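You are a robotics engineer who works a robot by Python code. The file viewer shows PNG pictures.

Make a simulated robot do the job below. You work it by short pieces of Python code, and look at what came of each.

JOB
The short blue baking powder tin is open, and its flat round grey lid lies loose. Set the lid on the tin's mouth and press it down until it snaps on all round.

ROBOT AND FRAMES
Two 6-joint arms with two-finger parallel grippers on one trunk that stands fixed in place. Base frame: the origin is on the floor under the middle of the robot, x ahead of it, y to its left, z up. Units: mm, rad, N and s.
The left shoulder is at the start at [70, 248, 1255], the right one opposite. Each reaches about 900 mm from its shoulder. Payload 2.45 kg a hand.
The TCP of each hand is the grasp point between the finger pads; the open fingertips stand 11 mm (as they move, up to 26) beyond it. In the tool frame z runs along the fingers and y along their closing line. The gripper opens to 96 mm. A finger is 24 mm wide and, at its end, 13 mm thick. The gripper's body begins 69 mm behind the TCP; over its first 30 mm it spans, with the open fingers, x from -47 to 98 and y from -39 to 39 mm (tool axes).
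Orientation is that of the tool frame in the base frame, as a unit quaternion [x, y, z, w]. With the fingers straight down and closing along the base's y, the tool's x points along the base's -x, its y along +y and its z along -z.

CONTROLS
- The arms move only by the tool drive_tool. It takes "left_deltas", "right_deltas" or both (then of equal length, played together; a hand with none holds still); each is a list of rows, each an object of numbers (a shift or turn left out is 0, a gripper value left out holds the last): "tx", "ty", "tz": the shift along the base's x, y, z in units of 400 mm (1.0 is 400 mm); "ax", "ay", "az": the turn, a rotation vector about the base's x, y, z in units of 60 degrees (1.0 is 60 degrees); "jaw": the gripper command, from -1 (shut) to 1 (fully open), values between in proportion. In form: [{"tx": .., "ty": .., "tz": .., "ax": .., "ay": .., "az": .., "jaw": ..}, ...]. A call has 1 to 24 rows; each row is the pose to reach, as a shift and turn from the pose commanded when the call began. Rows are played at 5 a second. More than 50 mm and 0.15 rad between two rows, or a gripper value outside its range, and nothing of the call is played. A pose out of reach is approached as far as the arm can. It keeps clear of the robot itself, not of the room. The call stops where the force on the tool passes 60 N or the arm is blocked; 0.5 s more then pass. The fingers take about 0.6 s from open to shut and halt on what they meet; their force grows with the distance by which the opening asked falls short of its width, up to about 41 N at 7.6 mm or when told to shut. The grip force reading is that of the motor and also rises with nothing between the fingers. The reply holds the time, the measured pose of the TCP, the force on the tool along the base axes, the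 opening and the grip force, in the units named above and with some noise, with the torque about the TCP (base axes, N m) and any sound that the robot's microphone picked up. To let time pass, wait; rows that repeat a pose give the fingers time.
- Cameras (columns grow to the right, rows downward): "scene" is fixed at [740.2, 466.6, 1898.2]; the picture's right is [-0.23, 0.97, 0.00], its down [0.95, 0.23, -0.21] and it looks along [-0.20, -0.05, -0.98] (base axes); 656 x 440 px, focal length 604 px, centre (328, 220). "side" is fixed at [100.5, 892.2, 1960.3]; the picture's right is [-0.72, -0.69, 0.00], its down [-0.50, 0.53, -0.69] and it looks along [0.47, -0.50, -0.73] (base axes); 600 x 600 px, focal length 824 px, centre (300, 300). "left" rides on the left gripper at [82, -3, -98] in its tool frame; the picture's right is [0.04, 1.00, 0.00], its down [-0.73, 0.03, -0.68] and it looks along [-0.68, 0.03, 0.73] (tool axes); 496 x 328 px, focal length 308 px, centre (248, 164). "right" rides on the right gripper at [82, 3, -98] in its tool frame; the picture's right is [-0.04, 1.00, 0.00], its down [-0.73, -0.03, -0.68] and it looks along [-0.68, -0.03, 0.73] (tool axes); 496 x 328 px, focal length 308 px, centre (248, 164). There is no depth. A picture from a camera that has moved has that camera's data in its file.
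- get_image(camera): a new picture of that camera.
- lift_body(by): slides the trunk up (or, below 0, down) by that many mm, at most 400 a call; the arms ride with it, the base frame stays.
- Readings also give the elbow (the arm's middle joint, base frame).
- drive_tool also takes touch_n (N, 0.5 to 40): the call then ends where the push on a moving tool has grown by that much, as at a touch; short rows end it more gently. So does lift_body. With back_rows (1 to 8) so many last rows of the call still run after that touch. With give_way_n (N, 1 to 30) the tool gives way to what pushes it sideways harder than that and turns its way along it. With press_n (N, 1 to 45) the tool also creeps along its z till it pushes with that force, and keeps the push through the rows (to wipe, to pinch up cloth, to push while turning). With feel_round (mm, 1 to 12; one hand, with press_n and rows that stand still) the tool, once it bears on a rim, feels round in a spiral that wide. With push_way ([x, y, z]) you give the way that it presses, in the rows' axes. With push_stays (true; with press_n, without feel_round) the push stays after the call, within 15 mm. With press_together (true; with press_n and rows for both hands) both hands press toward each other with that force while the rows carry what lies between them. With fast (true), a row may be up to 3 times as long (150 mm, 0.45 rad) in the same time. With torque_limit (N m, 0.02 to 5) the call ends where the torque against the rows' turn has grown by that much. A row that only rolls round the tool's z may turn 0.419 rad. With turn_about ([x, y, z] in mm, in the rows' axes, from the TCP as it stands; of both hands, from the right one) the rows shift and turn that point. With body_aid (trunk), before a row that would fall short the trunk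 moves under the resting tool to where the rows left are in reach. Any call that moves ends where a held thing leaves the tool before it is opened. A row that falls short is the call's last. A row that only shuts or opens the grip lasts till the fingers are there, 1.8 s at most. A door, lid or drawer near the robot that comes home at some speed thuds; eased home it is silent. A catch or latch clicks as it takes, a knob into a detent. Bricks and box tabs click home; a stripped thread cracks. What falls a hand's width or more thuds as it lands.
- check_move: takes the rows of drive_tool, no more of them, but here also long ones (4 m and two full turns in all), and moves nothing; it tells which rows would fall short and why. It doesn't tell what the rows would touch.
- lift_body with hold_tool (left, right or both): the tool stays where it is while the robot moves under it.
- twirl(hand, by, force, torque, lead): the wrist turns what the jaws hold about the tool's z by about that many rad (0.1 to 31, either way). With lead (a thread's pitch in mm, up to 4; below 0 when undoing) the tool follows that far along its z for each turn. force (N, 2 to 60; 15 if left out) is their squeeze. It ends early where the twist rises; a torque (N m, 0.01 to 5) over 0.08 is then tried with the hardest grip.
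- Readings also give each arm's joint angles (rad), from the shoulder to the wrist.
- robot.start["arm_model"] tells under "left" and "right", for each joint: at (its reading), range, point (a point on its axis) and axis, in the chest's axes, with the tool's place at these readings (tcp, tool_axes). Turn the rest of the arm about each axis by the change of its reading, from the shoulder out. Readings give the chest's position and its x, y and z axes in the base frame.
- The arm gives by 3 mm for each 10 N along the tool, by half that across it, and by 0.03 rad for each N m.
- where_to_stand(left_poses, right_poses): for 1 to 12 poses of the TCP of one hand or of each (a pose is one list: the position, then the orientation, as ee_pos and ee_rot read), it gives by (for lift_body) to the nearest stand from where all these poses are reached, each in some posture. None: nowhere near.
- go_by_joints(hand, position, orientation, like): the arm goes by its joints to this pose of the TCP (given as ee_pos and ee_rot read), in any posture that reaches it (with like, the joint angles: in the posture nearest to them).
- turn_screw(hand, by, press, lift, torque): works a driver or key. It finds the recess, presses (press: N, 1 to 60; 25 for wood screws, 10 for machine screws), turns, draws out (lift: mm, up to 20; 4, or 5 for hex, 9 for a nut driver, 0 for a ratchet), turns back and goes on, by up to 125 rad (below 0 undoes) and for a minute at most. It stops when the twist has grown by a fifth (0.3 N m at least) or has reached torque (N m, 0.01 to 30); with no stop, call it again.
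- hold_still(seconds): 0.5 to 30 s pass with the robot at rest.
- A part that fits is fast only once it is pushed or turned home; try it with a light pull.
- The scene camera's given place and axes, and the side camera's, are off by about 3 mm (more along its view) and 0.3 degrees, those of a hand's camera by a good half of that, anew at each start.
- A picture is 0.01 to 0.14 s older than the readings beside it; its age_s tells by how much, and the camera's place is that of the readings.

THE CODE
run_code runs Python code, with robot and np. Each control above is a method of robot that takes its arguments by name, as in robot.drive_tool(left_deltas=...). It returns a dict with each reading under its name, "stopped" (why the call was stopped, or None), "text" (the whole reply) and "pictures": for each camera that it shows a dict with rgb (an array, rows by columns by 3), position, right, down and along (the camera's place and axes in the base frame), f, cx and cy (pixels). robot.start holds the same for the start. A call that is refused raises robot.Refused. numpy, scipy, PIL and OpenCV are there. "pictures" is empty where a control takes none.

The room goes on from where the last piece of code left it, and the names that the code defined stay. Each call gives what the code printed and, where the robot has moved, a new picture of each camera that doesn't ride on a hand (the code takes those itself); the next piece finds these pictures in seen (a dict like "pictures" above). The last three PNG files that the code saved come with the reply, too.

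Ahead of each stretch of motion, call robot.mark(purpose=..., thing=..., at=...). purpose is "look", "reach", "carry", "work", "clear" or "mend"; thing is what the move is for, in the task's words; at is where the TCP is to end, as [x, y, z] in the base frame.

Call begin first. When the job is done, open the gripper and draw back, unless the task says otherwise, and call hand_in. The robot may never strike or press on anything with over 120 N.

Request:
begin()

```text
The code runs in /workdir/runs/start0.
clock: 0.0
left_ee_pos: [563.4, 250.0, 1165.1]
left_ee_rot: [-0.001, 1.0, -0.001, -0.002]
left_contact_force: [0.1, -0.1, 1.1]
left_moment: [0.01, -0.01, -0.01]
left_grip_width: 96.4
left_gripper_force: 0.2
left_joint angles: [2.564, 0.0, 0.0, 1.702, 0.0, -0.859, 0.0]
left_elbow: [300.5, 245.6, 1552.9]
right_ee_pos: [647.8, 26.8, 1313.7]
right_ee_rot: [0.0, 1.0, -0.001, -0.001]
right_contact_force: [-0.3, 0.2, -0.4]
right_moment: [-0.02, 0.02, -0.01]
right_grip_width: 96.0
right_gripper_force: 0.1
right_joint angles: [2.025, -0.408, 0.0, 0.03, 0.187, -1.955, 0.442]
right_elbow: [394.1, -100.3, 1380.1]
trunk travel left (down, up): [-740.0, 100.0]
chest position: [5.9, 0.1, 1255.8]
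chest axes: [[1.0, 0.0004, -0.0044], [-0.0004, 1.0, -0.001], [0.0044, 0.001, 1.0]]
at 0 s; pictures: scene, side
```

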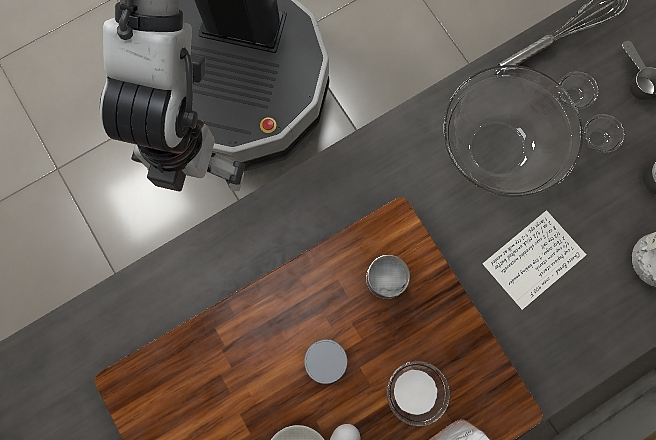

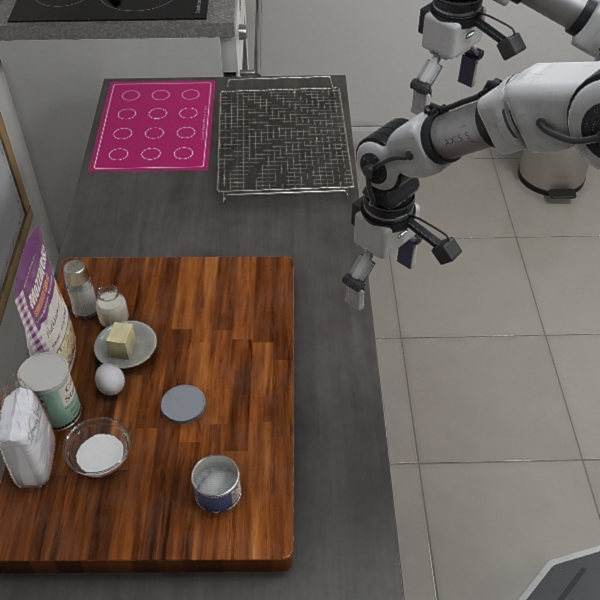

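```python
from PIL import Image
import cv2
S=robot.start
print(S.keys())
P=S['pictures']
for k,v in P.items():
    print(k,{a:(b if a!='rgb' else b.shape) for a,b in v.items()})
def crop(p,x0,y0,x1,y1,s,name):
    im=Image.fromarray(p['rgb'][y0:y1,x0:x1]).resize(((x1-x0)*s,(y1-y0)*s),Image.BICUBIC); im.save(name)
crop(P['scene'],290,235,430,400,6,'a.png')
crop(P['side'],140,370,270,530,6,'b.png')
print(S['arm_model'])
```

```text
dict_keys(['stopped', 'text', 'clock', 'left_ee_pos', 'left_ee_rot', 'left_contact_force', 'left_moment', 'left_grip_width', 'left_gripper_force', 'left_joint angles', 'left_elbow', 'right_ee_pos', 'right_ee_rot', 'right_contact_force', 'right_moment', 'right_grip_width', 'right_gripper_force', 'right_joint angles', 'right_elbow', 'trunk travel left (down, up)', 'chest position', 'chest axes', 'pictures', 'arm_model'])
scene {'position': array([ 740.2,  466.6, 1898.2]), 'right': array([-0.2312,  0.9729,  0.    ]), 'down': array([ 0.9521,  0.2263, -0.2055]), 'along': array([-0.1999, -0.0475, -0.9787]), 'f': 604.4, 'cx': 328.0, 'cy': 220.0, 'age_s': 0.041, 'rgb': (440, 656, 3)}
right {'position': array([ 566.7,   30.1, 1413.1]), 'right': array([ 0.0398,  0.9992, -0.0032]), 'down': array([ 0.7353, -0.0272,  0.6771]), 'along': array([ 0.6766, -0.0294, -0.7358]), 'f': 308.4, 'cx': 248.0, 'cy': 164.0, 'age_s': 0.018, 'rgb': (328, 496, 3)}
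left {'position': array([ 480.6,  246.6, 1263.3]), 'right': array([-3.930e-02,  9.992e-01, -4.000e-04]), 'down': array([0.7344, 0.0293, 0.678 ]), 'along': array([ 0.6775,  0.0264, -0.7351]), 'f': 308.4, 'cx': 248.0, 'cy': 164.0, 'age_s': 0.043, 'rgb': (328, 496, 3)}
side {'position': array([ 100.5,  892.2, 1960.3]), 'right': array([-0.7239, -0.6899,  0.    ]), 'down': array([-0.5021,  0.5269, -0.6858]), 'along': array([ 0.4731, -0.4964, -0.7278]), 'f': 824.2, 'cx': 300.0, 'cy': 300.0, 'age_s': 0.042, 'rgb': (600, 600, 3)}
{'left': {'at': [2.56371, 0.0, 0.0, 1.70117, 0.0, -0.85923, 0.0], 'range': [[-1.15192, 2.96706], [-0.40143, 2.56563], [0.0, 0.0], [0.03491, 2.51327], [-2.86234, 2.86234], [-2.00713, 2.00713], [-3.00197, 3.00197]], 'point': [[64.5, 174.6, 0.7], [64.5, 246.9, 0.8], [125.6, 246.8, 95.5], [294.4, 246.6, 299.7], [390.4, 246.7, 258.9], [551.7, 246.8, 121.9], [552.1, 246.9, 66.9]], 'axis': [[0.0, -1.0, -0.001], [-0.8401, -0.0006, 0.5425], [0.0, 0.0, 0.0], [0.0, 1.0, 0.001], [-0.7624, -0.0007, 0.6471], [0.0, -1.0, -0.001], [-0.0078, -0.001, 1.0]], 'slides': [False, False, False, False, False, False, False], 'tcp': [553.3, 247.0, -84.7], 'tool_axes': [[-1.0, 0.0, -0.0078], [0.0, 1.0, 0.001], [0.0078, 0.001, -1.0]]}, 'right': {'at': [2.02528, -0.40788, 0.0, 0.0295, 0.18745, -1.95407, 0.44139], 'range': [[-1.15192, 2.96706], [-0.40143, 2.56563], [0.0, 0.0], [0.03491, 2.51327], [-2.86234, 2.86234], [-2.00713, 2.00713], [-3.00197, 3.00197]], 'point': [[64.5, -177.2, 0.4], [64.5, -249.5, 0.3], [157.3, -204.8, 46.2], [387.5, -100.6, 125.5], [457.7, -60.8, 191.5], [634.6, 23.1, 272.0], [635.0, 23.1, 217.0]], 'axis': [[0.0, -1.0, -0.001], [0.4429, 0.0009, -0.8965], [0.0, 0.0, 0.0], [-0.3557, 0.9181, -0.1748], [0.8357, 0.3961, 0.3804], [0.4274, -0.904, 0.0024], [0.0073,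 0.0008, -1.0]], 'slides': [False, False, False, False, False, False, False], 'tcp': [636.1, 23.2, 65.4], 'tool_axes': [[-1.0, -0.0002, -0.0073], [-0.0002, 1.0, 0.0008], [0.0073, 0.0008, -1.0]]}}
at 0 s; pictures: a.png, b.png
```

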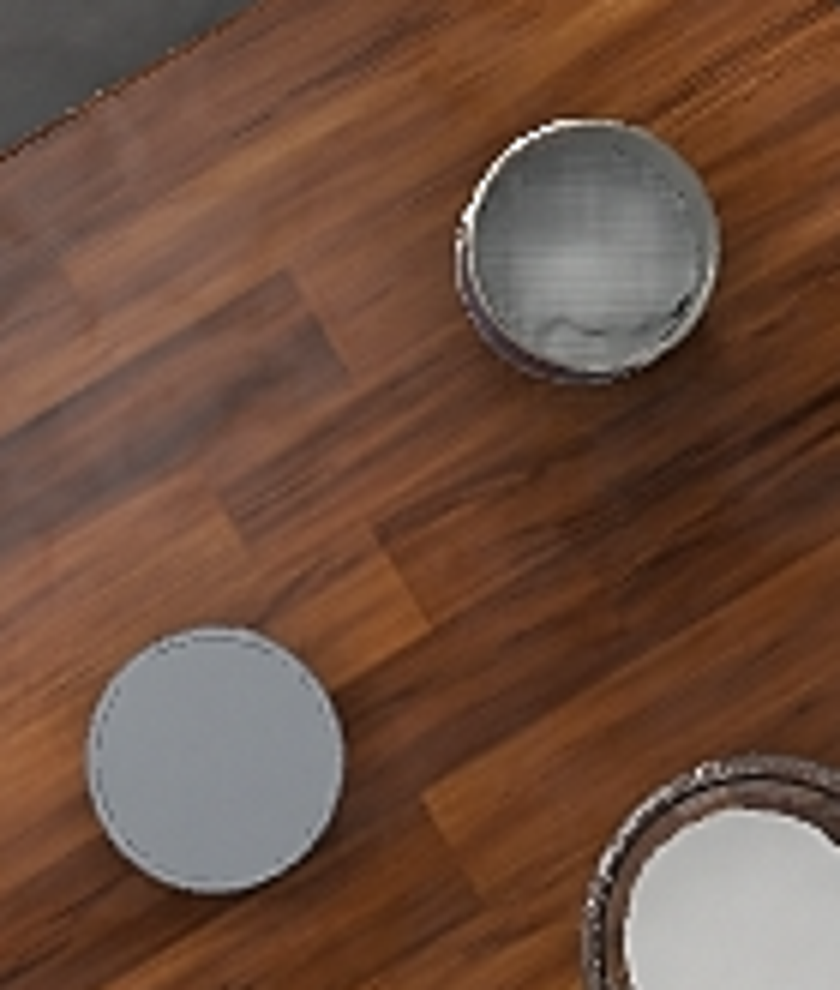

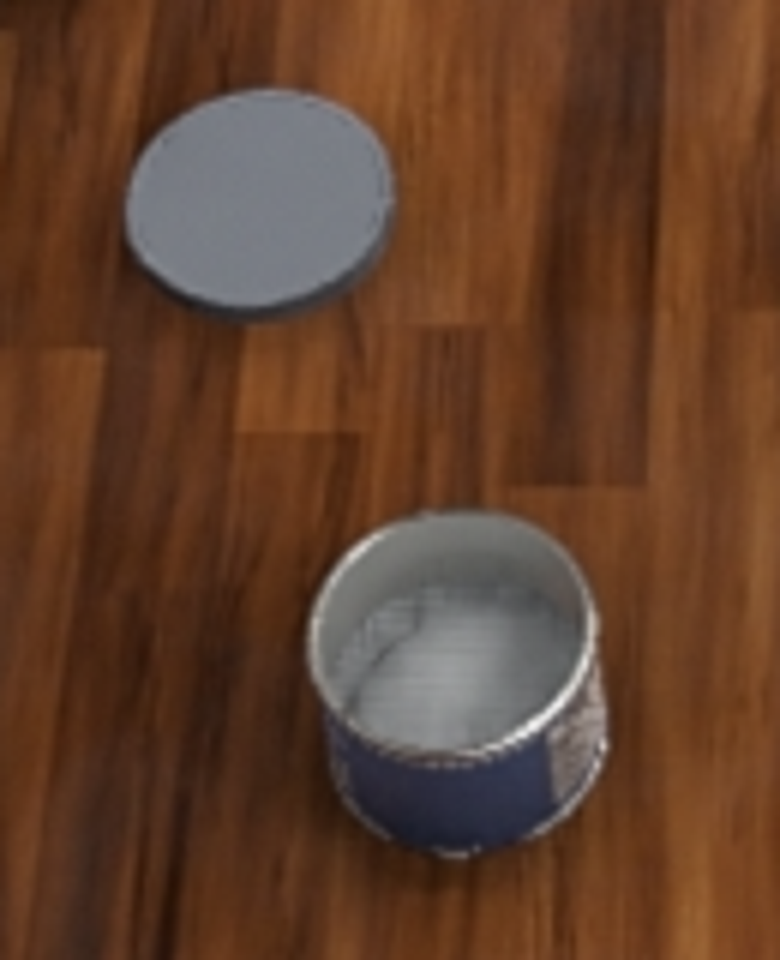

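```python
def ray(p,u,v):
    d=p['along']+p['right']*(u-p['cx'])/p['f']+p['down']*(v-p['cy'])/p['f']
    return np.array(p['position'],float),d/np.linalg.norm(d)
def tri(obs):
    A=np.zeros((3,3));b=np.zeros(3)
    for p,u,v in obs:
        o,d=ray(p,u,v);M=np.eye(3)-np.outer(d,d);A+=M;b+=M@o
    x=np.linalg.solve(A,b)
    return x,[np.linalg.norm(np.cross(x-ray(*o)[0],ray(*o)[1])) for o in obs]
def proj(p,X):
    X=np.asarray(X,float)-p['position'];z=X@p['along']
    return np.stack([p['cx']+p['f']*(X@p['right'])/z,p['cy']+p['f']*(X@p['down'])/z],-1)
def onz(p,u,v,z):
    o,d=ray(p,u,v);return o+d*(z-o[2])/d[2]
print(tri([(P['scene'],326,361.7),(P['side'],183.3,403)]))
print(tri([(P['scene'],388.8,275.8),(P['side'],215.5,475.8)]))
Image.fromarray(P['left']['rgb']).resize((992,656),Image.BICUBIC).save('a.png')
Image.fromarray(P['right']['rgb']).resize((992,656),Image.BICUBIC).save('b.png')
```

```text
(array([761.67288348, 466.47093107, 914.11095613]), [np.float64(2.860737001311708), np.float64(2.8607370013116658)])
(array([610.3760874 , 532.29730662, 950.53969692]), [np.float64(2.4049243913821217), np.float64(2.404924391382111)])
at 0 s; pictures: a.png, b.png
```

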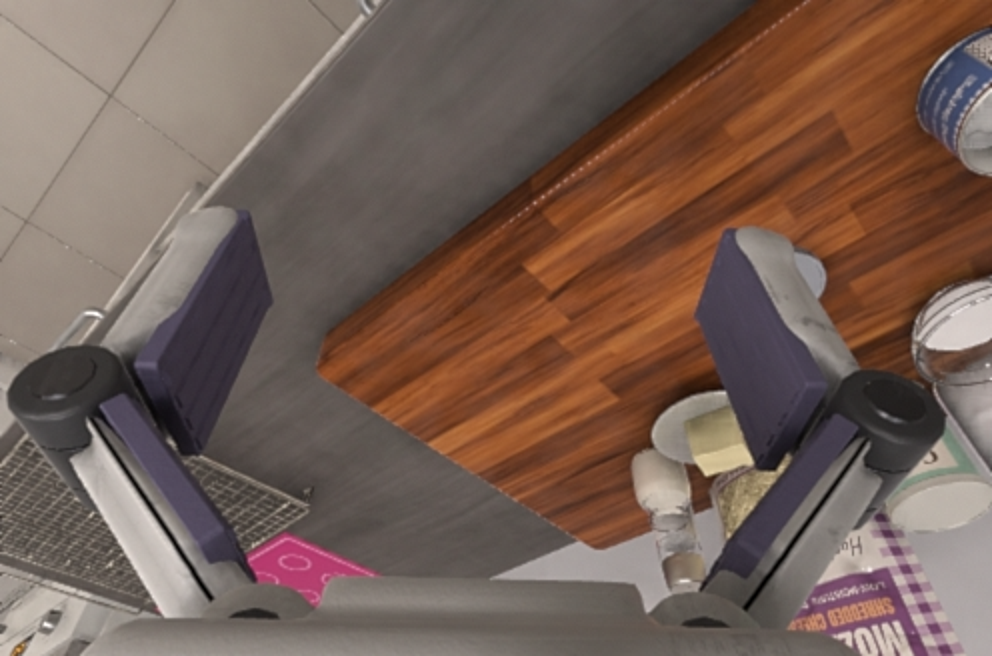

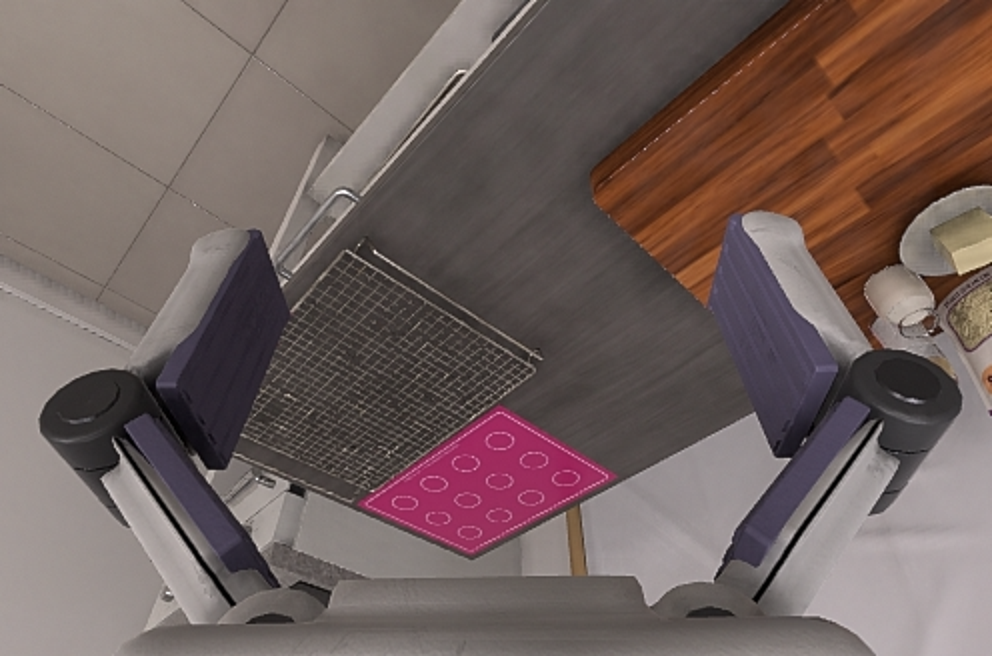

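```python
from scipy.spatial.transform import Rotation as Rot
R0=np.array([[-1,0,0],[0,1,0],[0,0,-1.]])
def ori(yaw,tilt):
    return Rot.from_euler('z',yaw,degrees=True)*Rot.from_euler('y',-tilt,degrees=True)*Rot.from_matrix(R0)
print(ori(17,15).as_matrix())
for t in [0,4,8,10,12,14,16,18,22]:
    q=list(ori(17.5,t).as_quat())
    r=robot.where_to_stand(left_poses=[[762,466,924]+q,[762,466,990]+q,[610,532,990]+q,[610,532,960]+q])
    print(t,r['text'])
```

```text
[[-9.23719462e-01 -2.92371705e-01  2.47509884e-01]
 [-2.82409380e-01  9.56304756e-01  7.56713654e-02]
 [-2.58819045e-01 -1.38777878e-17 -9.65925826e-01]]
0 by: None
4 by: None
8 by: None
10 by: None
12 by: None
14 by: None
16 by: None
18 by: None
22 by: -100.0
at 0 s; pictures: scene, side
```

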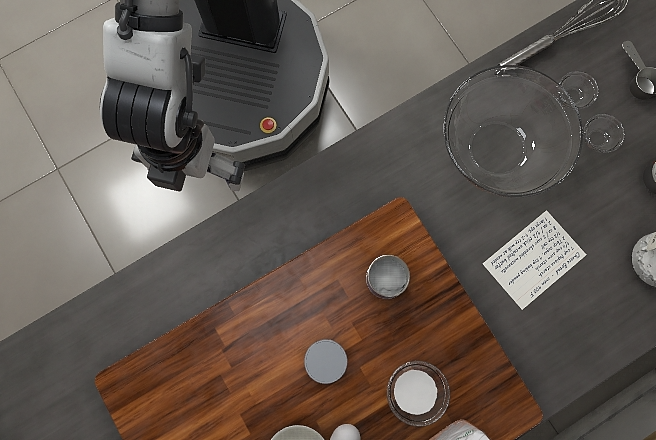

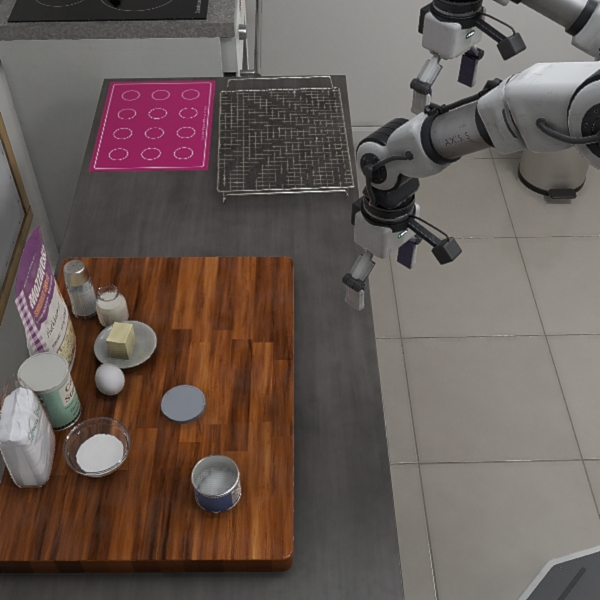

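```python
from scipy.optimize import least_squares
M=S['arm_model']['left']
CP=np.array(S['chest position']);CA=np.array(S['chest axes']).T
def fk(q,dz=0):
    R=np.eye(3);t=np.zeros(3);pts=[]
    for i in range(7):
        a=np.array(M['axis'][i]);p=np.array(M['point'][i])
        pts.append(CA@(R@p+t)+CP+[0,0,dz])
        if np.linalg.norm(a)<.5: continue
        Ri=Rot.from_rotvec(a/np.linalg.norm(a)*(q[i]-M['at'][i])).as_matrix()
        t=t+R@(p-Ri@p);R=R@Ri
    return CA@(R@np.array(M['tcp'])+t)+CP+[0,0,dz], CA@R@np.array(M['tool_axes']).T, pts
print(fk(S['left_joint angles'])[:2])
idx=[0,1,3,4,5,6]
lo=np.array(M['range'])[idx,0];hi=np.array(M['range'])[idx,1]
def ik(p,R,dz=0,q0=None):
    q0=np.array(M['at'] if q0 is None else q0)
    def f(x):
        q=np.zeros(7);q[idx]=x;a,b,_=fk(q,dz)
        return np.r_[a-p,300*Rot.from_matrix(b@R.as_matrix().T).as_rotvec()]
    s=least_squares(f,np.clip(q0[idx],lo+1e-3,hi-1e-3),bounds=(lo,hi));q=np.zeros(7);q[idx]=s.x
    return q,np.linalg.norm(s.fun)
np.set_printoptions(precision=3,suppress=True)
for dz in [0,-50,-100,-140]:
  for t in [10,14,18,20,22,25,30]:
    print(dz,t,*ik(np.array([762,466,924]),ori(17.5,t),dz))
for t in [12,14,16,18,19,20,21,24,26]:
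    q=list(ori(17.5,t).as_quat())
    print(t,robot.where_to_stand(left_poses=[[758,465,924]+q])['text'])
```

```text
(array([ 558.48140548,  247.23652128, 1168.34682215]), array([[-1.00003533e+00, -3.95600000e-04,  3.08958905e-03],
       [-4.07800948e-04,  1.00000100e+00,  2.99599979e-06],
       [-3.08998905e-03,  2.60208227e-20, -1.00003633e+00]]))
0 10 [ 1.462  0.302  0.     0.181  0.035 -1.093 -0.005] 9.821058494439935
0 14 [ 1.521  0.304  0.     0.319  0.017 -0.96  -0.005] 5.85928425321367e-13
0 18 [ 1.641  0.311  0.     0.593 -0.028 -0.73   0.009] 4.43548741560972e-13
0 20 [ 1.673  0.315  0.     0.674 -0.045 -0.646  0.018] 1.8180994075504992e-11
0 22 [ 1.699  0.317  0.     0.742 -0.062 -0.568  0.028] 4.618843897889284e-13
0 25 [ 1.73   0.321  0.     0.828 -0.09  -0.459  0.048] 2.7533671022324195e-13
0 30 [ 1.765  0.327  0.     0.944 -0.159 -0.291  0.107] 2.3963488059319047e-13
-50 10 [ 1.537  0.305  0.     0.181  0.011 -1.177 -0.002] 3.549627838795013
-50 14 [ 1.689  0.313  0.     0.513 -0.042 -0.926  0.011] 4.826768458466703e-13
-50 18 [ 1.767  0.32   0.     0.698 -0.082 -0.747  0.032] 4.404636794421989e-13
-50 20 [ 1.795  0.323  0.     0.767 -0.101 -0.67   0.045] 1.5472870843153483e-13
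-50 22 [ 1.819  0.327  0.     0.828 -0.122 -0.596  0.06 ] 2.687275435898437e-13
-50 25 [ 1.847  0.331  0.     0.908 -0.158 -0.492  0.089] 3.6045127415135134e-13
-50 30 [ 1.882  0.338  0.     1.019 -0.246 -0.33   0.167] 1.8378414374124297e-12
-100 10 [ 1.613  0.307  0.     0.181 -0.013 -1.255  0.   ] 0.31760526252658644
-100 14 [ 1.798  0.317  0.     0.581 -0.082 -0.963  0.025] 2.253220527790195e-12
-100 18 [ 1.87   0.325  0.     0.748 -0.123 -0.796  0.051] 1.360251426178462e-12
-100 20 [ 1.897  0.328  0.     0.814 -0.144 -0.721  0.066] 4.895950959445892e-13
-100 22 [ 1.92   0.332  0.     0.873 -0.167 -0.65   0.083] 3.097602558690847e-13
-100 25 [ 1.949  0.337  0.     0.952 -0.206 -0.549  0.115] 2.709107103957051e-12
-100 30 [ 1.986  0.345  0.     1.063 -0.299 -0.389  0.198] 2.868960736758766e-13
-140 10 [ 1.692  0.308  0.     0.218 -0.037 -1.294  0.003] 1.0735234286433917e-11
-140 14 [ 1.865  0.318  0.     0.59  -0.103 -1.017  0.032] 2.0941028268774295e-12
-140 18 [ 1.938  0.326  0.     0.757 -0.146 -0.852  0.06 ] 2.0538565009291842e-12
-140 20 [ 1.966  0.33   0.     0.824 -0.167 -0.778  0.076] 2.560774331059576e-13
-140 22 [ 1.99   0.333  0.     0.884 -0.19  -0.708  0.094] 2.9266018322304986e-13
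-140 25 [ 2.021  0.339  0.     0.964 -0.23  -0.607  0.126] 1.0091543107472111e-11
-140 30 [ 2.06   0.348  0.     1.078 -0.32  -0.448  0.205] 3.390997567163567e-13
12 by: None
14 by: None
16 by: None
18 by: None
19 by: -100.0
20 by: -100.0
21 by: -100.0
24 by: -100.0
26 by: -100.0
at 0 s; pictures: scene, side
```

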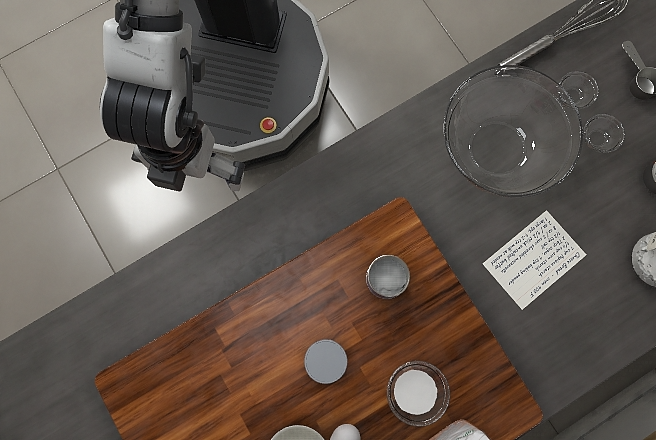

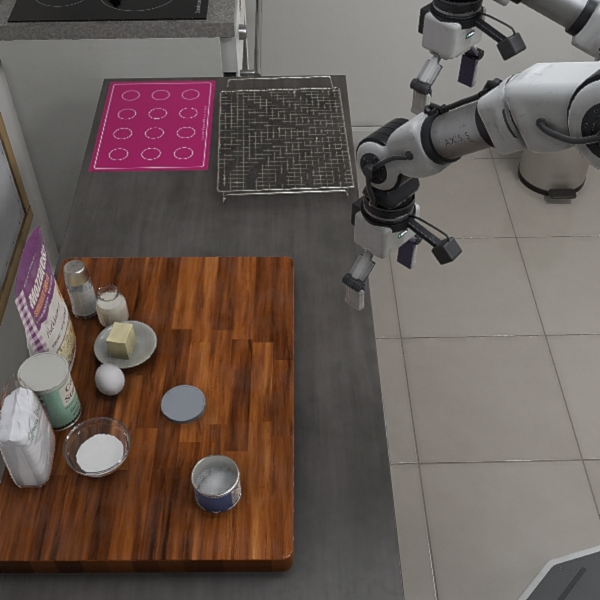

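```python
def row(p0,R0_,p,R,jaw=None):
    d=(np.asarray(p,float)-p0)/400;w=(R*R0_.inv()).as_rotvec()/np.radians(60)
    r=dict(tx=d[0],ty=d[1],tz=d[2],ax=w[0],ay=w[1],az=w[2]);r={k:float(v) for k,v in r.items()}
    if jaw is not None:r['jaw']=float(jaw)
    return r
p0=np.array(S['left_ee_pos']);Rs=Rot.from_quat(S['left_ee_rot'])
for t in [8,10,12,14,16,18,20]:
  for z in [924,1024]:
    r=robot.check_move(left_deltas=[row(p0,Rs,[758,465,z],ori(17.5,t))])
    print(t,z,r['text'])
```

```text
8 924 left hand would fall short: row 1 (row 1: the arm is stretched; short by 17.0 mm and 0.017 rad; the last pose is in reach with the trunk moved by -100.0 mm; with body_aid the robot looks for a place from which the rows are in reach)
8 1024 every row is in reach
10 924 left hand would fall short: row 1 (row 1: the arm is stretched; short by 7.0 mm and 0.0 rad; the last pose is in reach with the trunk moved by -50.0 mm; with body_aid the robot looks for a place from which the rows are in reach)
10 1024 every row is in reach
12 924 every row is in reach
12 1024 every row is in reach
14 924 every row is in reach
14 1024 every row is in reach
16 924 every row is in reach
16 1024 every row is in reach
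18 924 every row is in reach
18 1024 every row is in reach
20 924 every row is in reach
20 1024 every row is in reach
at 0 s; pictures: scene, side
```

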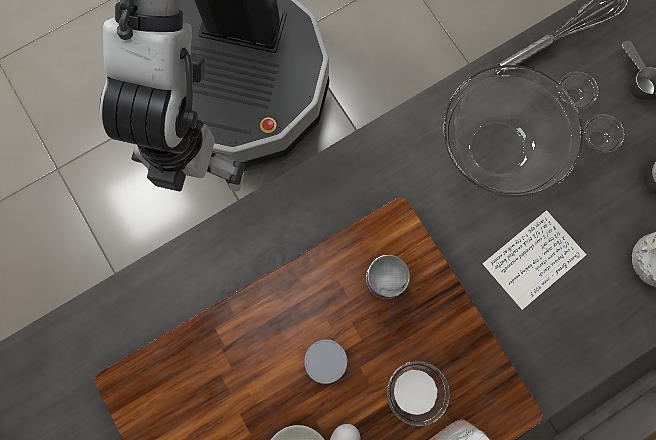

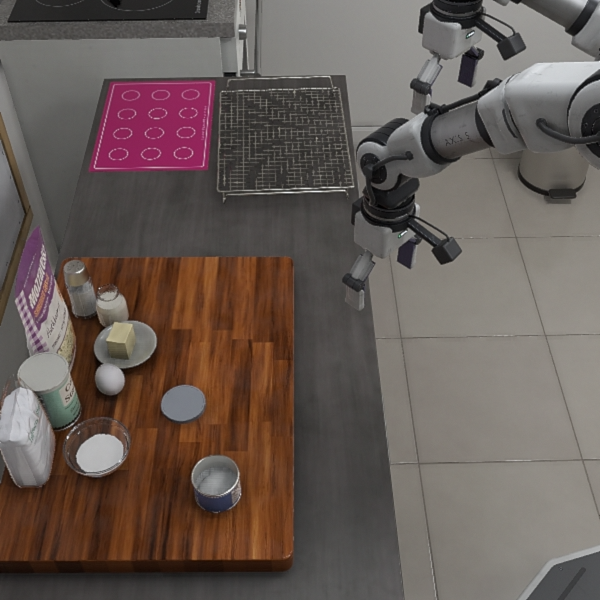

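```python
from scipy.spatial.transform import Slerp
last=S
def cur():
    return np.array(last['left_ee_pos']),Rot.from_quat(last['left_ee_rot'])
def jawv(w): return w/48-1
def show(r):
    print({k:r.get(k) for k in ['stopped','clock','left_ee_pos','left_ee_rot','left_contact_force','left_moment','left_grip_width','left_gripper_force','left_joint angles','chest position']})
    print([l for l in r['text'].split('\n') if not l.startswith(('left_','right_','chest','trunk','clock'))])
def path(p,R,n,w=None,via=None):
    p0,Ra=cur();p=np.asarray(p,float);rows=[];w0=min(96,last['left_grip_width'])
    sl=Slerp([0,1],Rot.concatenate([Ra,R]))
    for i in range(1,n+1):
        s=i/n;s=s*s*(3-2*s)
        x=p0+(p-p0)*s if via is None else (1-s)**2*p0+2*s*(1-s)*np.asarray(via,float)+s*s*p
        rows.append(row(p0,Ra,x,sl(s),None if w is None else jawv(w0+(w-w0)*s)))
    return rows
def snap(cam='left',name='a.png',s=2):
    r=robot.get_image(camera=cam);p=r['pictures'][cam]
    if name: Image.fromarray(p['rgb']).resize((p['rgb'].shape[1]*s,p['rgb'].shape[0]*s),Image.BICUBIC).save(name)
    return p
robot.mark(purpose='reach',thing='grey lid',at=[722,454,985])
last=robot.lift_body(by=-110);show(last)
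RG=ori(17.5,10.5)
rows=path([722,454,985],RG,10,w=80)
print(robot.check_move(left_deltas=rows)['text'])
last=robot.drive_tool(left_deltas=rows);show(last)
L1=snap()
```

```text
{'stopped': None, 'clock': 1.9, 'left_ee_pos': [562.4, 249.4, 1055.5], 'left_ee_rot': [-0.001, 1.0, -0.001, -0.002], 'left_contact_force': [0.5, -0.7, 0.1], 'left_moment': [-0.01, 0.0, 0.04], 'left_grip_width': 96.4, 'left_gripper_force': 0.0, 'left_joint angles': [2.564, 0.0, 0.0, 1.7, 0.002, -0.86, 0.0], 'chest position': [4.7, -0.4, 1145.0]}
[]
every row is in reach
{'stopped': None, 'clock': 5.1, 'left_ee_pos': [721.8, 451.9, 985.9], 'left_ee_rot': [-0.15, 0.984, 0.016, 0.092], 'left_contact_force': [0.0, 0.5, 0.3], 'left_moment': [0.03, 0.01, 0.0], 'left_grip_width': 81.5, 'left_gripper_force': 0.0, 'left_joint angles': [2.096, 0.332, 0.0, 0.944, -0.206, -0.942, 0.099], 'chest position': [6.4, 1.9, 1145.8]}
["left joints allow a turn about the tool's z of: [2.967, -2.793]"]
at 5 s; pictures: scene, side, a.png
```

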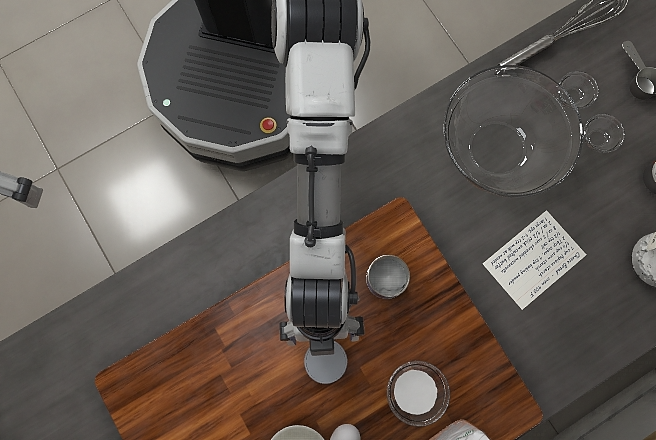

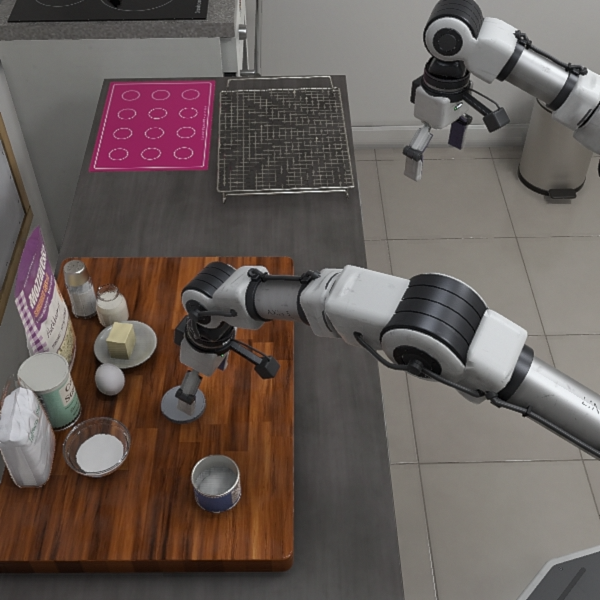

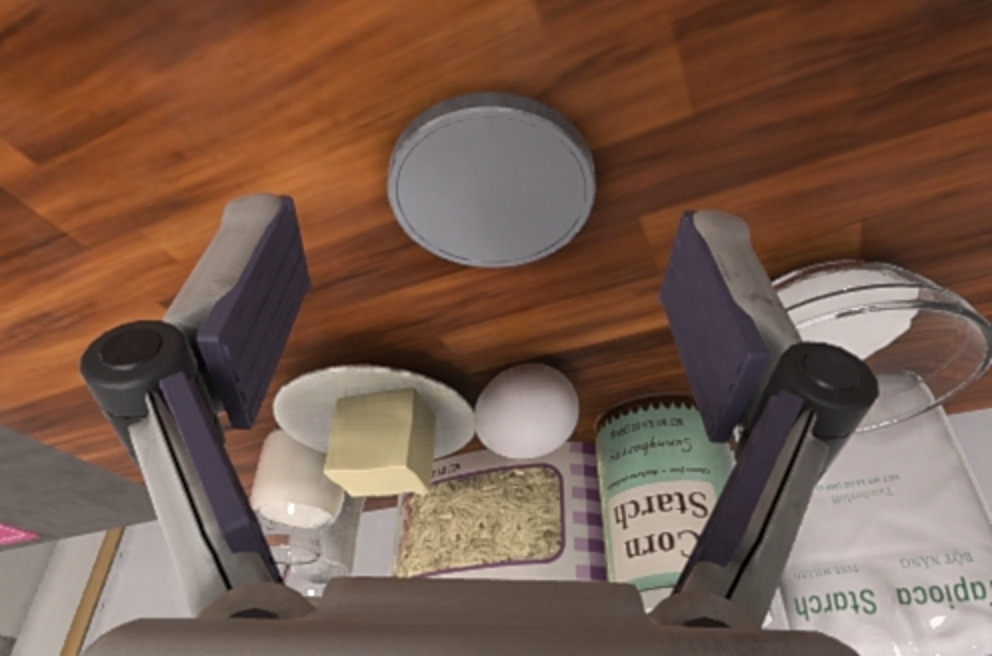

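```python
def avg(cam='left',n=6):
    ps=[snap(cam,None) for i in range(n)]
    p=dict(ps[0]);p['rgb']=np.mean([q['rgb'] for q in ps],0).round().astype(np.uint8)
    for k in ['position','right','down','along']: p[k]=np.mean([q[k] for q in ps],0)
    return p
L1=avg()
print({k:v for k,v in L1.items() if k!='rgb'})
crop(L1,185,35,310,145,8,'a.png')
def rect(p,z,x0,x1,y0,y1,res=0.5):
    xs=np.arange(x0,x1,res);ys=np.arange(y0,y1,res)
    X,Y=np.meshgrid(xs,ys,indexing='ij');uv=proj(p,np.stack([X,Y,np.full_like(X,z)],-1)).astype(np.float32)-0.5
    return cv2.remap(p['rgb'],uv[...,0],uv[...,1],cv2.INTER_CUBIC)
ims=[rect(p,907,600.,850.,330.,600.) for p in [P['scene'],P['side'],P['left'],L1]]
Image.fromarray(np.vstack([np.hstack(ims[:2]),np.hstack(ims[2:])])).save('b.png')
```

```text
{'position': array([ 630.1,  419.9, 1066.1]), 'right': array([-0.333,  0.943, -0.004]), 'down': array([0.56 , 0.201, 0.804]), 'along': array([ 0.759,  0.265, -0.595]), 'f': 308.4, 'cx': 248.0, 'cy': 164.0, 'age_s': 0.033}
at 5 s; pictures: a.png, b.png
```

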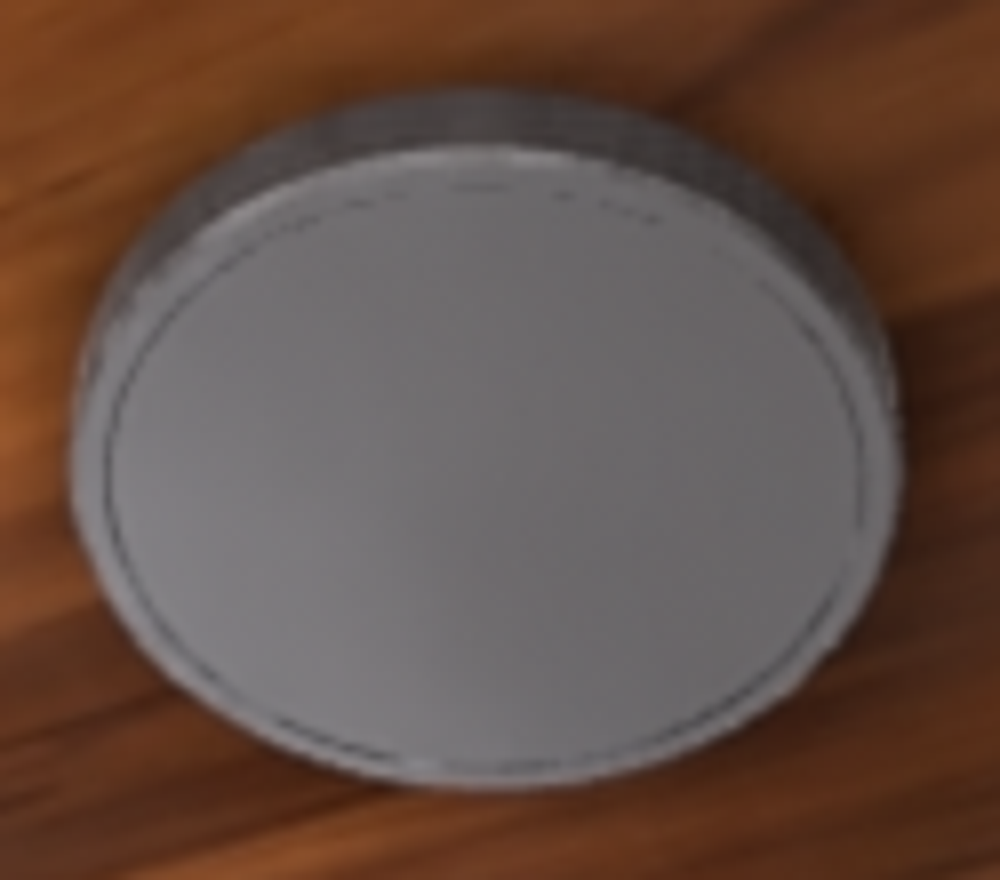

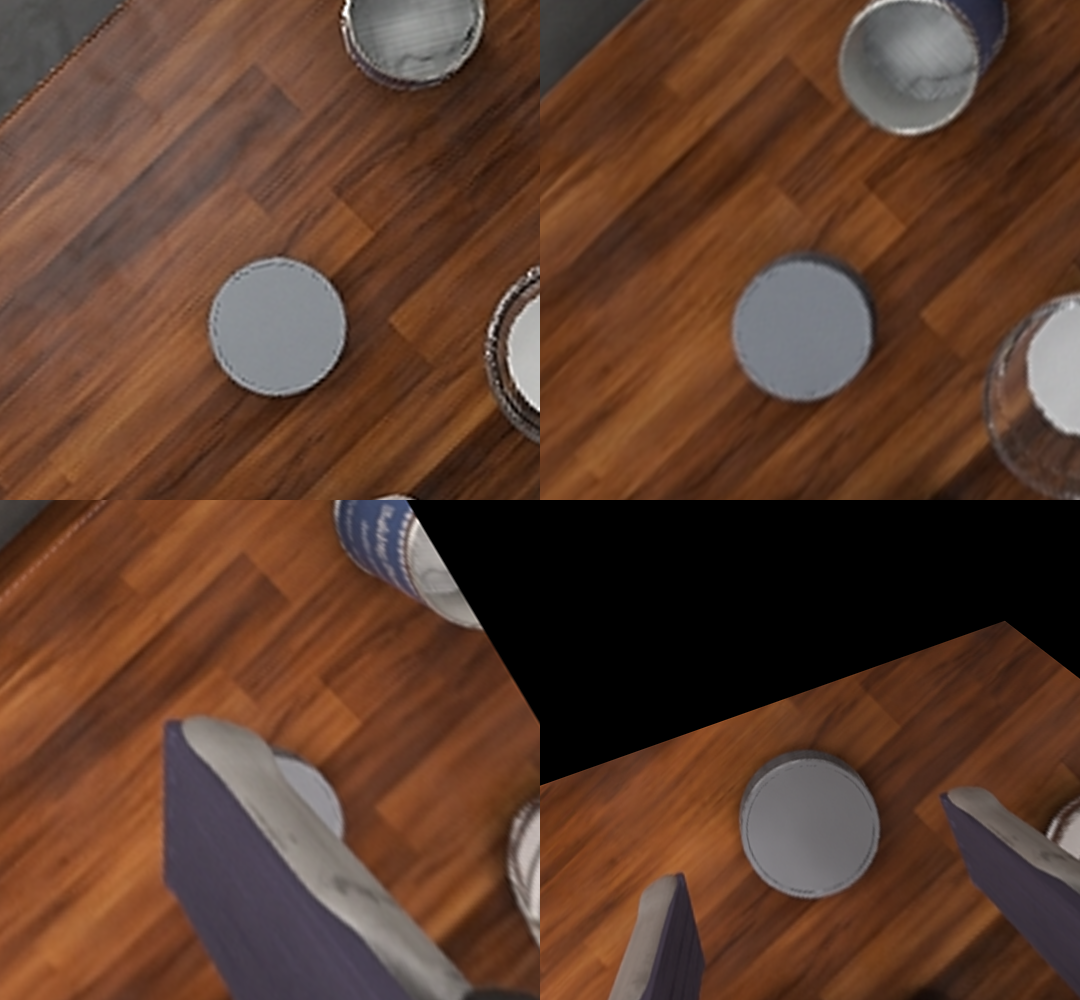

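```python
X0,X1,Y0,Y1=480.,1000.,80.,800.
def wood(im):
    f=im.astype(float);return (f[...,0]>1.35*f[...,1])&(f[...,1]>1.15*f[...,2])&(f[...,0]>35)
def hp(im):
    g=np.log(im[...,0].astype(np.float32)+10);return cv2.GaussianBlur(g,(0,0),2)-cv2.GaussianBlur(g,(0,0),10)
def matches(ref,p,z,h=36,sr=24,step=30,thr=0.8):
    A=rect(ref,z,X0,X1,Y0,Y1);B=rect(p,z,X0,X1,Y0,Y1)
    k=np.ones((15,15),np.uint8)
    ma=cv2.erode(cv2.medianBlur(wood(A).astype(np.uint8),7),k);mb=cv2.erode(cv2.medianBlur(wood(B).astype(np.uint8),7),k)
    a=hp(A);b=hp(B);out=[]
    for i in range(h+sr,a.shape[0]-h-sr,step):
      for j in range(h+sr,a.shape[1]-h-sr,step):
        if mb[i-h:i+h,j-h:j+h].mean()<0.995 or ma[i-h:i+h,j-h:j+h].mean()<0.97: continue
        c=cv2.matchTemplate(a[i-h-sr:i+h+sr,j-h-sr:j+h+sr],b[i-h:i+h,j-h:j+h],cv2.TM_CCOEFF_NORMED)
        ii,jj=np.unravel_index(c.argmax(),c.shape)
        if c.max()<thr or min(ii,jj)<2 or max(ii,jj)>2*sr-2: continue
        g=np.array([c[ii+1,jj]-c[ii-1,jj],c[ii,jj+1]-c[ii,jj-1]])/2
        hxy=(c[ii+1,jj+1]+c[ii-1,jj-1]-c[ii+1,jj-1]-c[ii-1,jj+1])/4
        H=-np.array([[c[ii+1,jj]+c[ii-1,jj]-2*c[ii,jj],hxy],[hxy,c[ii,jj+1]+c[ii,jj-1]-2*c[ii,jj]]])
        w,V=np.linalg.eigh(H)
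        if w[0]<=0: continue
        d=np.array([ii-sr,jj-sr])+np.clip(np.linalg.solve(H,g),-2,2)
        Xb=np.array([X0+i*.5,Y0+j*.5,z]);Xa=Xb+np.r_[d*.5,0]
        out.append((proj(ref,Xa),proj(p,Xb),(V*np.sqrt(w/w[1])).T))
    return out
views={'side':(P['side'],'side'),'l0':(P['left'],'left'),'r0':(P['right'],'right'),'l1':(L1,'left')}
MM={k:matches(P['scene'],v[0],905) for k,v in views.items()}
print({k:len(v) for k,v in MM.items()})
def corr(p,e):
    B=np.stack([p['right'],p['down'],p['along']],1);q=dict(p)
    q['position']=p['position']+B@e[:3];B2=B@Rot.from_rotvec(np.radians(e[3:6])).as_matrix()
    q['right'],q['down'],q['along']=B2.T;return q
def onzs(p,uv,z):
    uv=np.atleast_2d(uv);d=p['along']+np.outer((uv[:,0]-p['cx'])/p['f'],p['right'])+np.outer((uv[:,1]-p['cy'])/p['f'],p['down'])
    return p['position']+d*((z-p['position'][2])/d[:,2])[:,None]
cams=['scene','side','left','right']
sig={'scene':np.array([3,3,5,.3,.3,.3]),'side':np.array([3,3,5,.3,.3,.3]),'left':np.array([1.7,1.7,2.5,.17,.17,.17]),'right':np.array([1.7,1.7,2.5,.17,.17,.17])}
def BA(extra=None):
    keys=list(MM)
    def unpack(x): return x[0],{c:x[1+6*i:7+6*i] for i,c in enumerate(cams)},{k:x[25+6*i:31+6*i] for i,k in enumerate(keys)}
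    def f(x,pr=False):
        z,E,D=unpack(x);res=[E[c]/sig[c] for c in cams]+[D[k]/np.array([.3,.3,.3,.06,.06,.06]) for k in keys]
        for k in keys:
            m=MM[k]
            if not m: continue
            a=onzs(corr(P['scene'],E['scene']),np.array([t[0] for t in m]),z);b=onzs(corr(views[k][0],E[views[k][1]]+D[k]),np.array([t[1] for t in m]),z)
            r=np.einsum('nij,nj->ni',np.array([t[2] for t in m]),(a-b)[:,:2]).ravel()
            if pr: print(k,np.median(abs(r)),r.std())
            r=r/0.4;res.append(r/(1+r*r/4)**.25)
        if extra: res.append(extra(z,E))
        return np.concatenate(res)
    x0=np.zeros(25+6*len(keys));x0[0]=905
    s=least_squares(f,x0);f(s.x,True);C=np.linalg.inv(s.jac.T@s.jac)
    print('z',s.x[0],np.sqrt(C[0,0]));return unpack(s.x)
zb,E,D=BA();print(E,D)
```

```text
{'side': 257, 'l0': 141, 'r0': 111, 'l1': 25}
side 0.03543904201411925 0.12892416504060045
l0 0.05418533222123719 0.1900109567579814
r0 0.03939402879008799 0.07352634155539343
l1 0.07353624568559687 0.14868501602605172
z 898.7598677952095 1.8169912777144457
{'scene': array([  2.433,  -2.776, -10.572,  -0.096,  -0.148,   0.363]), 'side': array([-2.123,  1.113, -4.866, -0.131, -0.049,  0.202]), 'left': array([ 2.459,  0.631,  1.475, -0.038, -0.155, -0.085]), 'right': array([-1.157,  0.115, -0.787, -0.123,  0.015,  0.025])} {'side': array([-0.021,  0.011, -0.018, -0.005, -0.002,  0.008]), 'l0': array([ 0.063,  0.183,  0.278, -0.035, -0.009, -0.034]), 'r0': array([-0.036,  0.004, -0.011, -0.015,  0.002,  0.003]), 'l1': array([ 0.014, -0.164, -0.257,  0.03 , -0.01 ,  0.023])}
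at 5 s; pictures: none, as the robot has not moved
```

```python
def circ(xy):
    A=np.c_[2*xy,np.ones(len(xy))];s=np.linalg.lstsq(A,(xy**2).sum(1),rcond=None)[0];r=np.sqrt(s[2]+s[0]**2+s[1]**2)
    return s[:2],r,np.std(np.linalg.norm(xy-s[:2],axis=1))
top=np.array([(70,470),(95,570),(170,677),(300,757),(490,792),(660,765),(790,692),(875,580),(903,470),(490,145),(300,183),(680,190)])/8+[185,35]
bot=np.array([(490,87),(320,118),(660,117),(190,193),(790,205),(110,300),(870,315)])/8+[185,35]
L1c=corr(L1,E['left']+D['l1'])
print('bot',circ(onzs(L1c,bot,zb)[:,:2]))
for h in [6,7,8,9,10]: print(h,circ(onzs(L1c,top,zb+h)[:,:2]))
sc=corr(P['scene'],E['scene']);sd=corr(P['side'],E['side'])
print(tri([(sc,326,361.7),(sd,183.3,403)]))
print(tri([(sc,388.8,275.8),(sd,215.5,475.8)]))
crop(L1,85,85,175,225,8,'a.png');crop(L1,315,90,405,230,8,'b.png')
```

```text
bot (array([763.913, 466.941]), np.float64(33.95239443723835), np.float64(0.15999575256562448))
6 (array([766.354, 467.649]), np.float64(35.24942117589138), np.float64(0.19258254235255293))
7 (array([765.51 , 467.369]), np.float64(35.0304560360349), np.float64(0.19138624289815698))
8 (array([764.666, 467.09 ]), np.float64(34.81149089617999), np.float64(0.19018994344377532))
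9 (array([763.822, 466.81 ]), np.float64(34.592525756320384), np.float64(0.1889936439893618))
10 (array([762.978, 466.531]), np.float64(34.37356061646361), np.float64(0.187797344534967))
(array([764.992, 467.386, 905.69 ]), [np.float64(0.3004372784626109), np.float64(0.30043727846260915)])
(array([611.251, 535.096, 945.209]), [np.float64(0.09045069437245218), np.float64(0.09045069437240574)])
at 5 s; pictures: a.png, b.png
```

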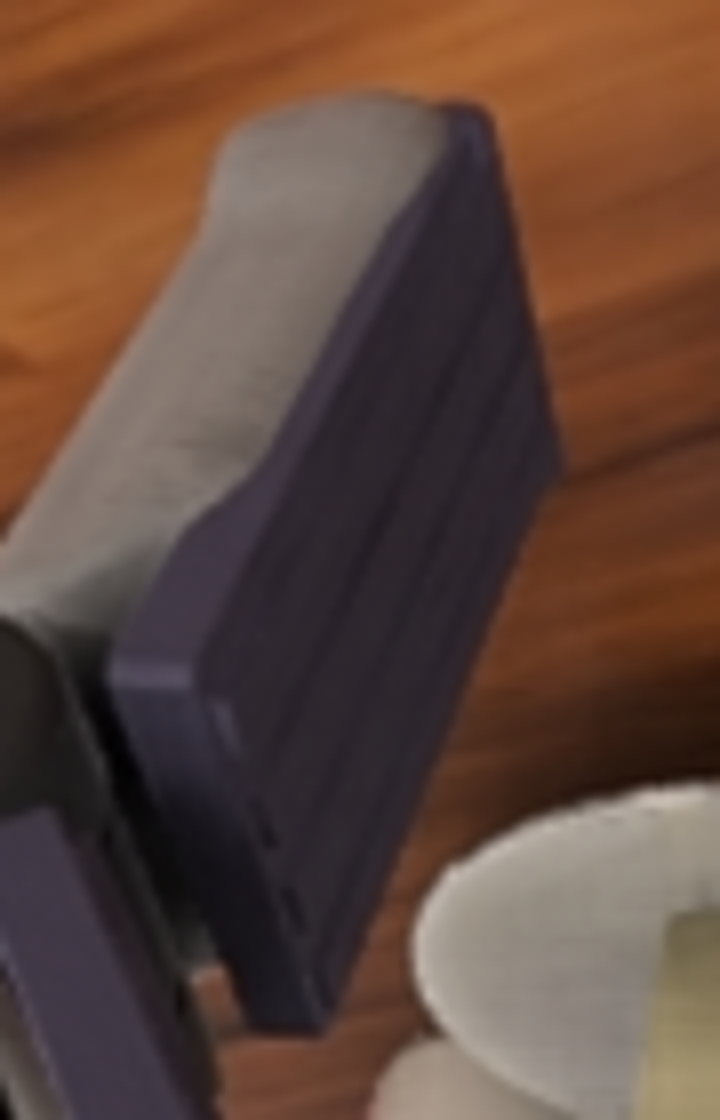

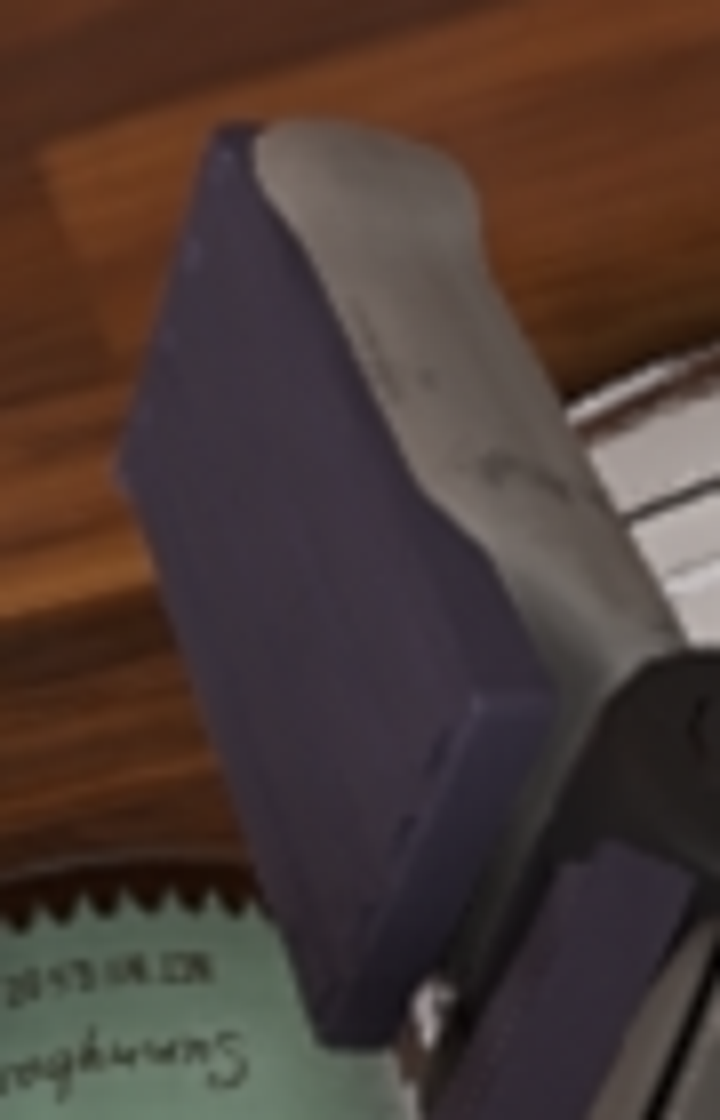

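```python
def intool(p,pos,R):
    q=dict(p);Ri=R.inv();q['position']=Ri.apply(p['position']-pos)
    for k in ['right','down','along']:q[k]=Ri.apply(p[k])
    return q
pl=np.array([(490,105),(568,465),(195,680),(328,1035)])/8+[85,85]
pr=np.array([(215,125),(112,470),(478,700),(320,1048)])/8+[315,90]
for nm,c in [('raw',L1),('corr',L1c)]:
    T=intool(c,*cur());print(nm,T['position'])
    for a,b in zip(pl,pr):
        o,da=ray(T,*a);o,db=ray(T,*b)
        s=np.linalg.lstsq(np.c_[-da,db],[0,81.5,0],rcond=None)[0]
        print(o+s[0]*da,o+s[1]*db)
T=intool(P['left'],np.array(S['left_ee_pos']),Rs)
for a,b in [((246,210),(727,229)),((273,301),(695,313))]:
    o,da=ray(T,*np.array(a)/2);o,db=ray(T,*np.array(b)/2)
    s=np.linalg.lstsq(np.c_[-da,db],[0,96.4,0],rcond=None)[0]
    print(o+s[0]*da,o+s[1]*db)
```

```text
raw [ 80.462  -2.877 -96.864]
[ 12.414 -42.478  15.075] [12.032 39.019 14.842]
[-11.862 -42.581  15.604] [-12.071  38.918  15.433]
[ 13.974 -42.595 -29.36 ] [ 13.899  38.904 -29.434]
[ -7.987 -42.694 -29.123] [ -8.254  38.804 -29.473]
corr [ 79.384  -0.362 -96.285]
[ 11.29  -40.4    15.632] [10.942 41.098 15.42 ]
[-12.998 -40.528  16.142] [-13.149  40.972  16.017]
[ 12.844 -40.4   -28.827] [ 12.836  41.1   -28.834]
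[ -9.122 -40.515 -28.611] [ -9.312  40.984 -28.862]
[ 15.302 -50.304   7.622] [14.625 46.089  7.184]
[ -9.205 -50.324   8.603] [-9.292 46.076  8.527]
at 5 s; pictures: none, as the robot has not moved
```

```python
robot.mark(purpose='reach',thing='grey lid',at=[762.5,466.5,922])
print(robot.check_move(left_deltas=[row(*cur(),[762.5,466.5,914],RG)])['text'])
rows=path([762.5,466.5,929],RG,7,w=77,via=[760,465.7,965])
c=robot.check_move(left_deltas=rows)['text'];print(c)
if 'every row' in c:
    last=robot.drive_tool(left_deltas=rows);show(last)
    L2=avg();L2pose=cur();Image.fromarray(L2['rgb']).resize((992,656),Image.BICUBIC).save('a.png')
```

```text
every row is in reach
every row is in reach
{'stopped': None, 'clock': 6.9, 'left_ee_pos': [764.5, 468.4, 927.7], 'left_ee_rot': [-0.152, 0.984, 0.015, 0.091], 'left_contact_force': [-0.7, 1.1, 0.5], 'left_moment': [-0.02, 0.02, 0.02], 'left_grip_width': 78.5, 'left_gripper_force': 0.1, 'left_joint angles': [1.749, 0.311, 0.0, 0.408, -0.061, -1.143, 0.017], 'chest position': [6.7, 1.9, 1145.8]}
["left joints allow a turn about the tool's z of: [2.967, -2.967]"]
at 7 s; pictures: scene, side, a.png
```

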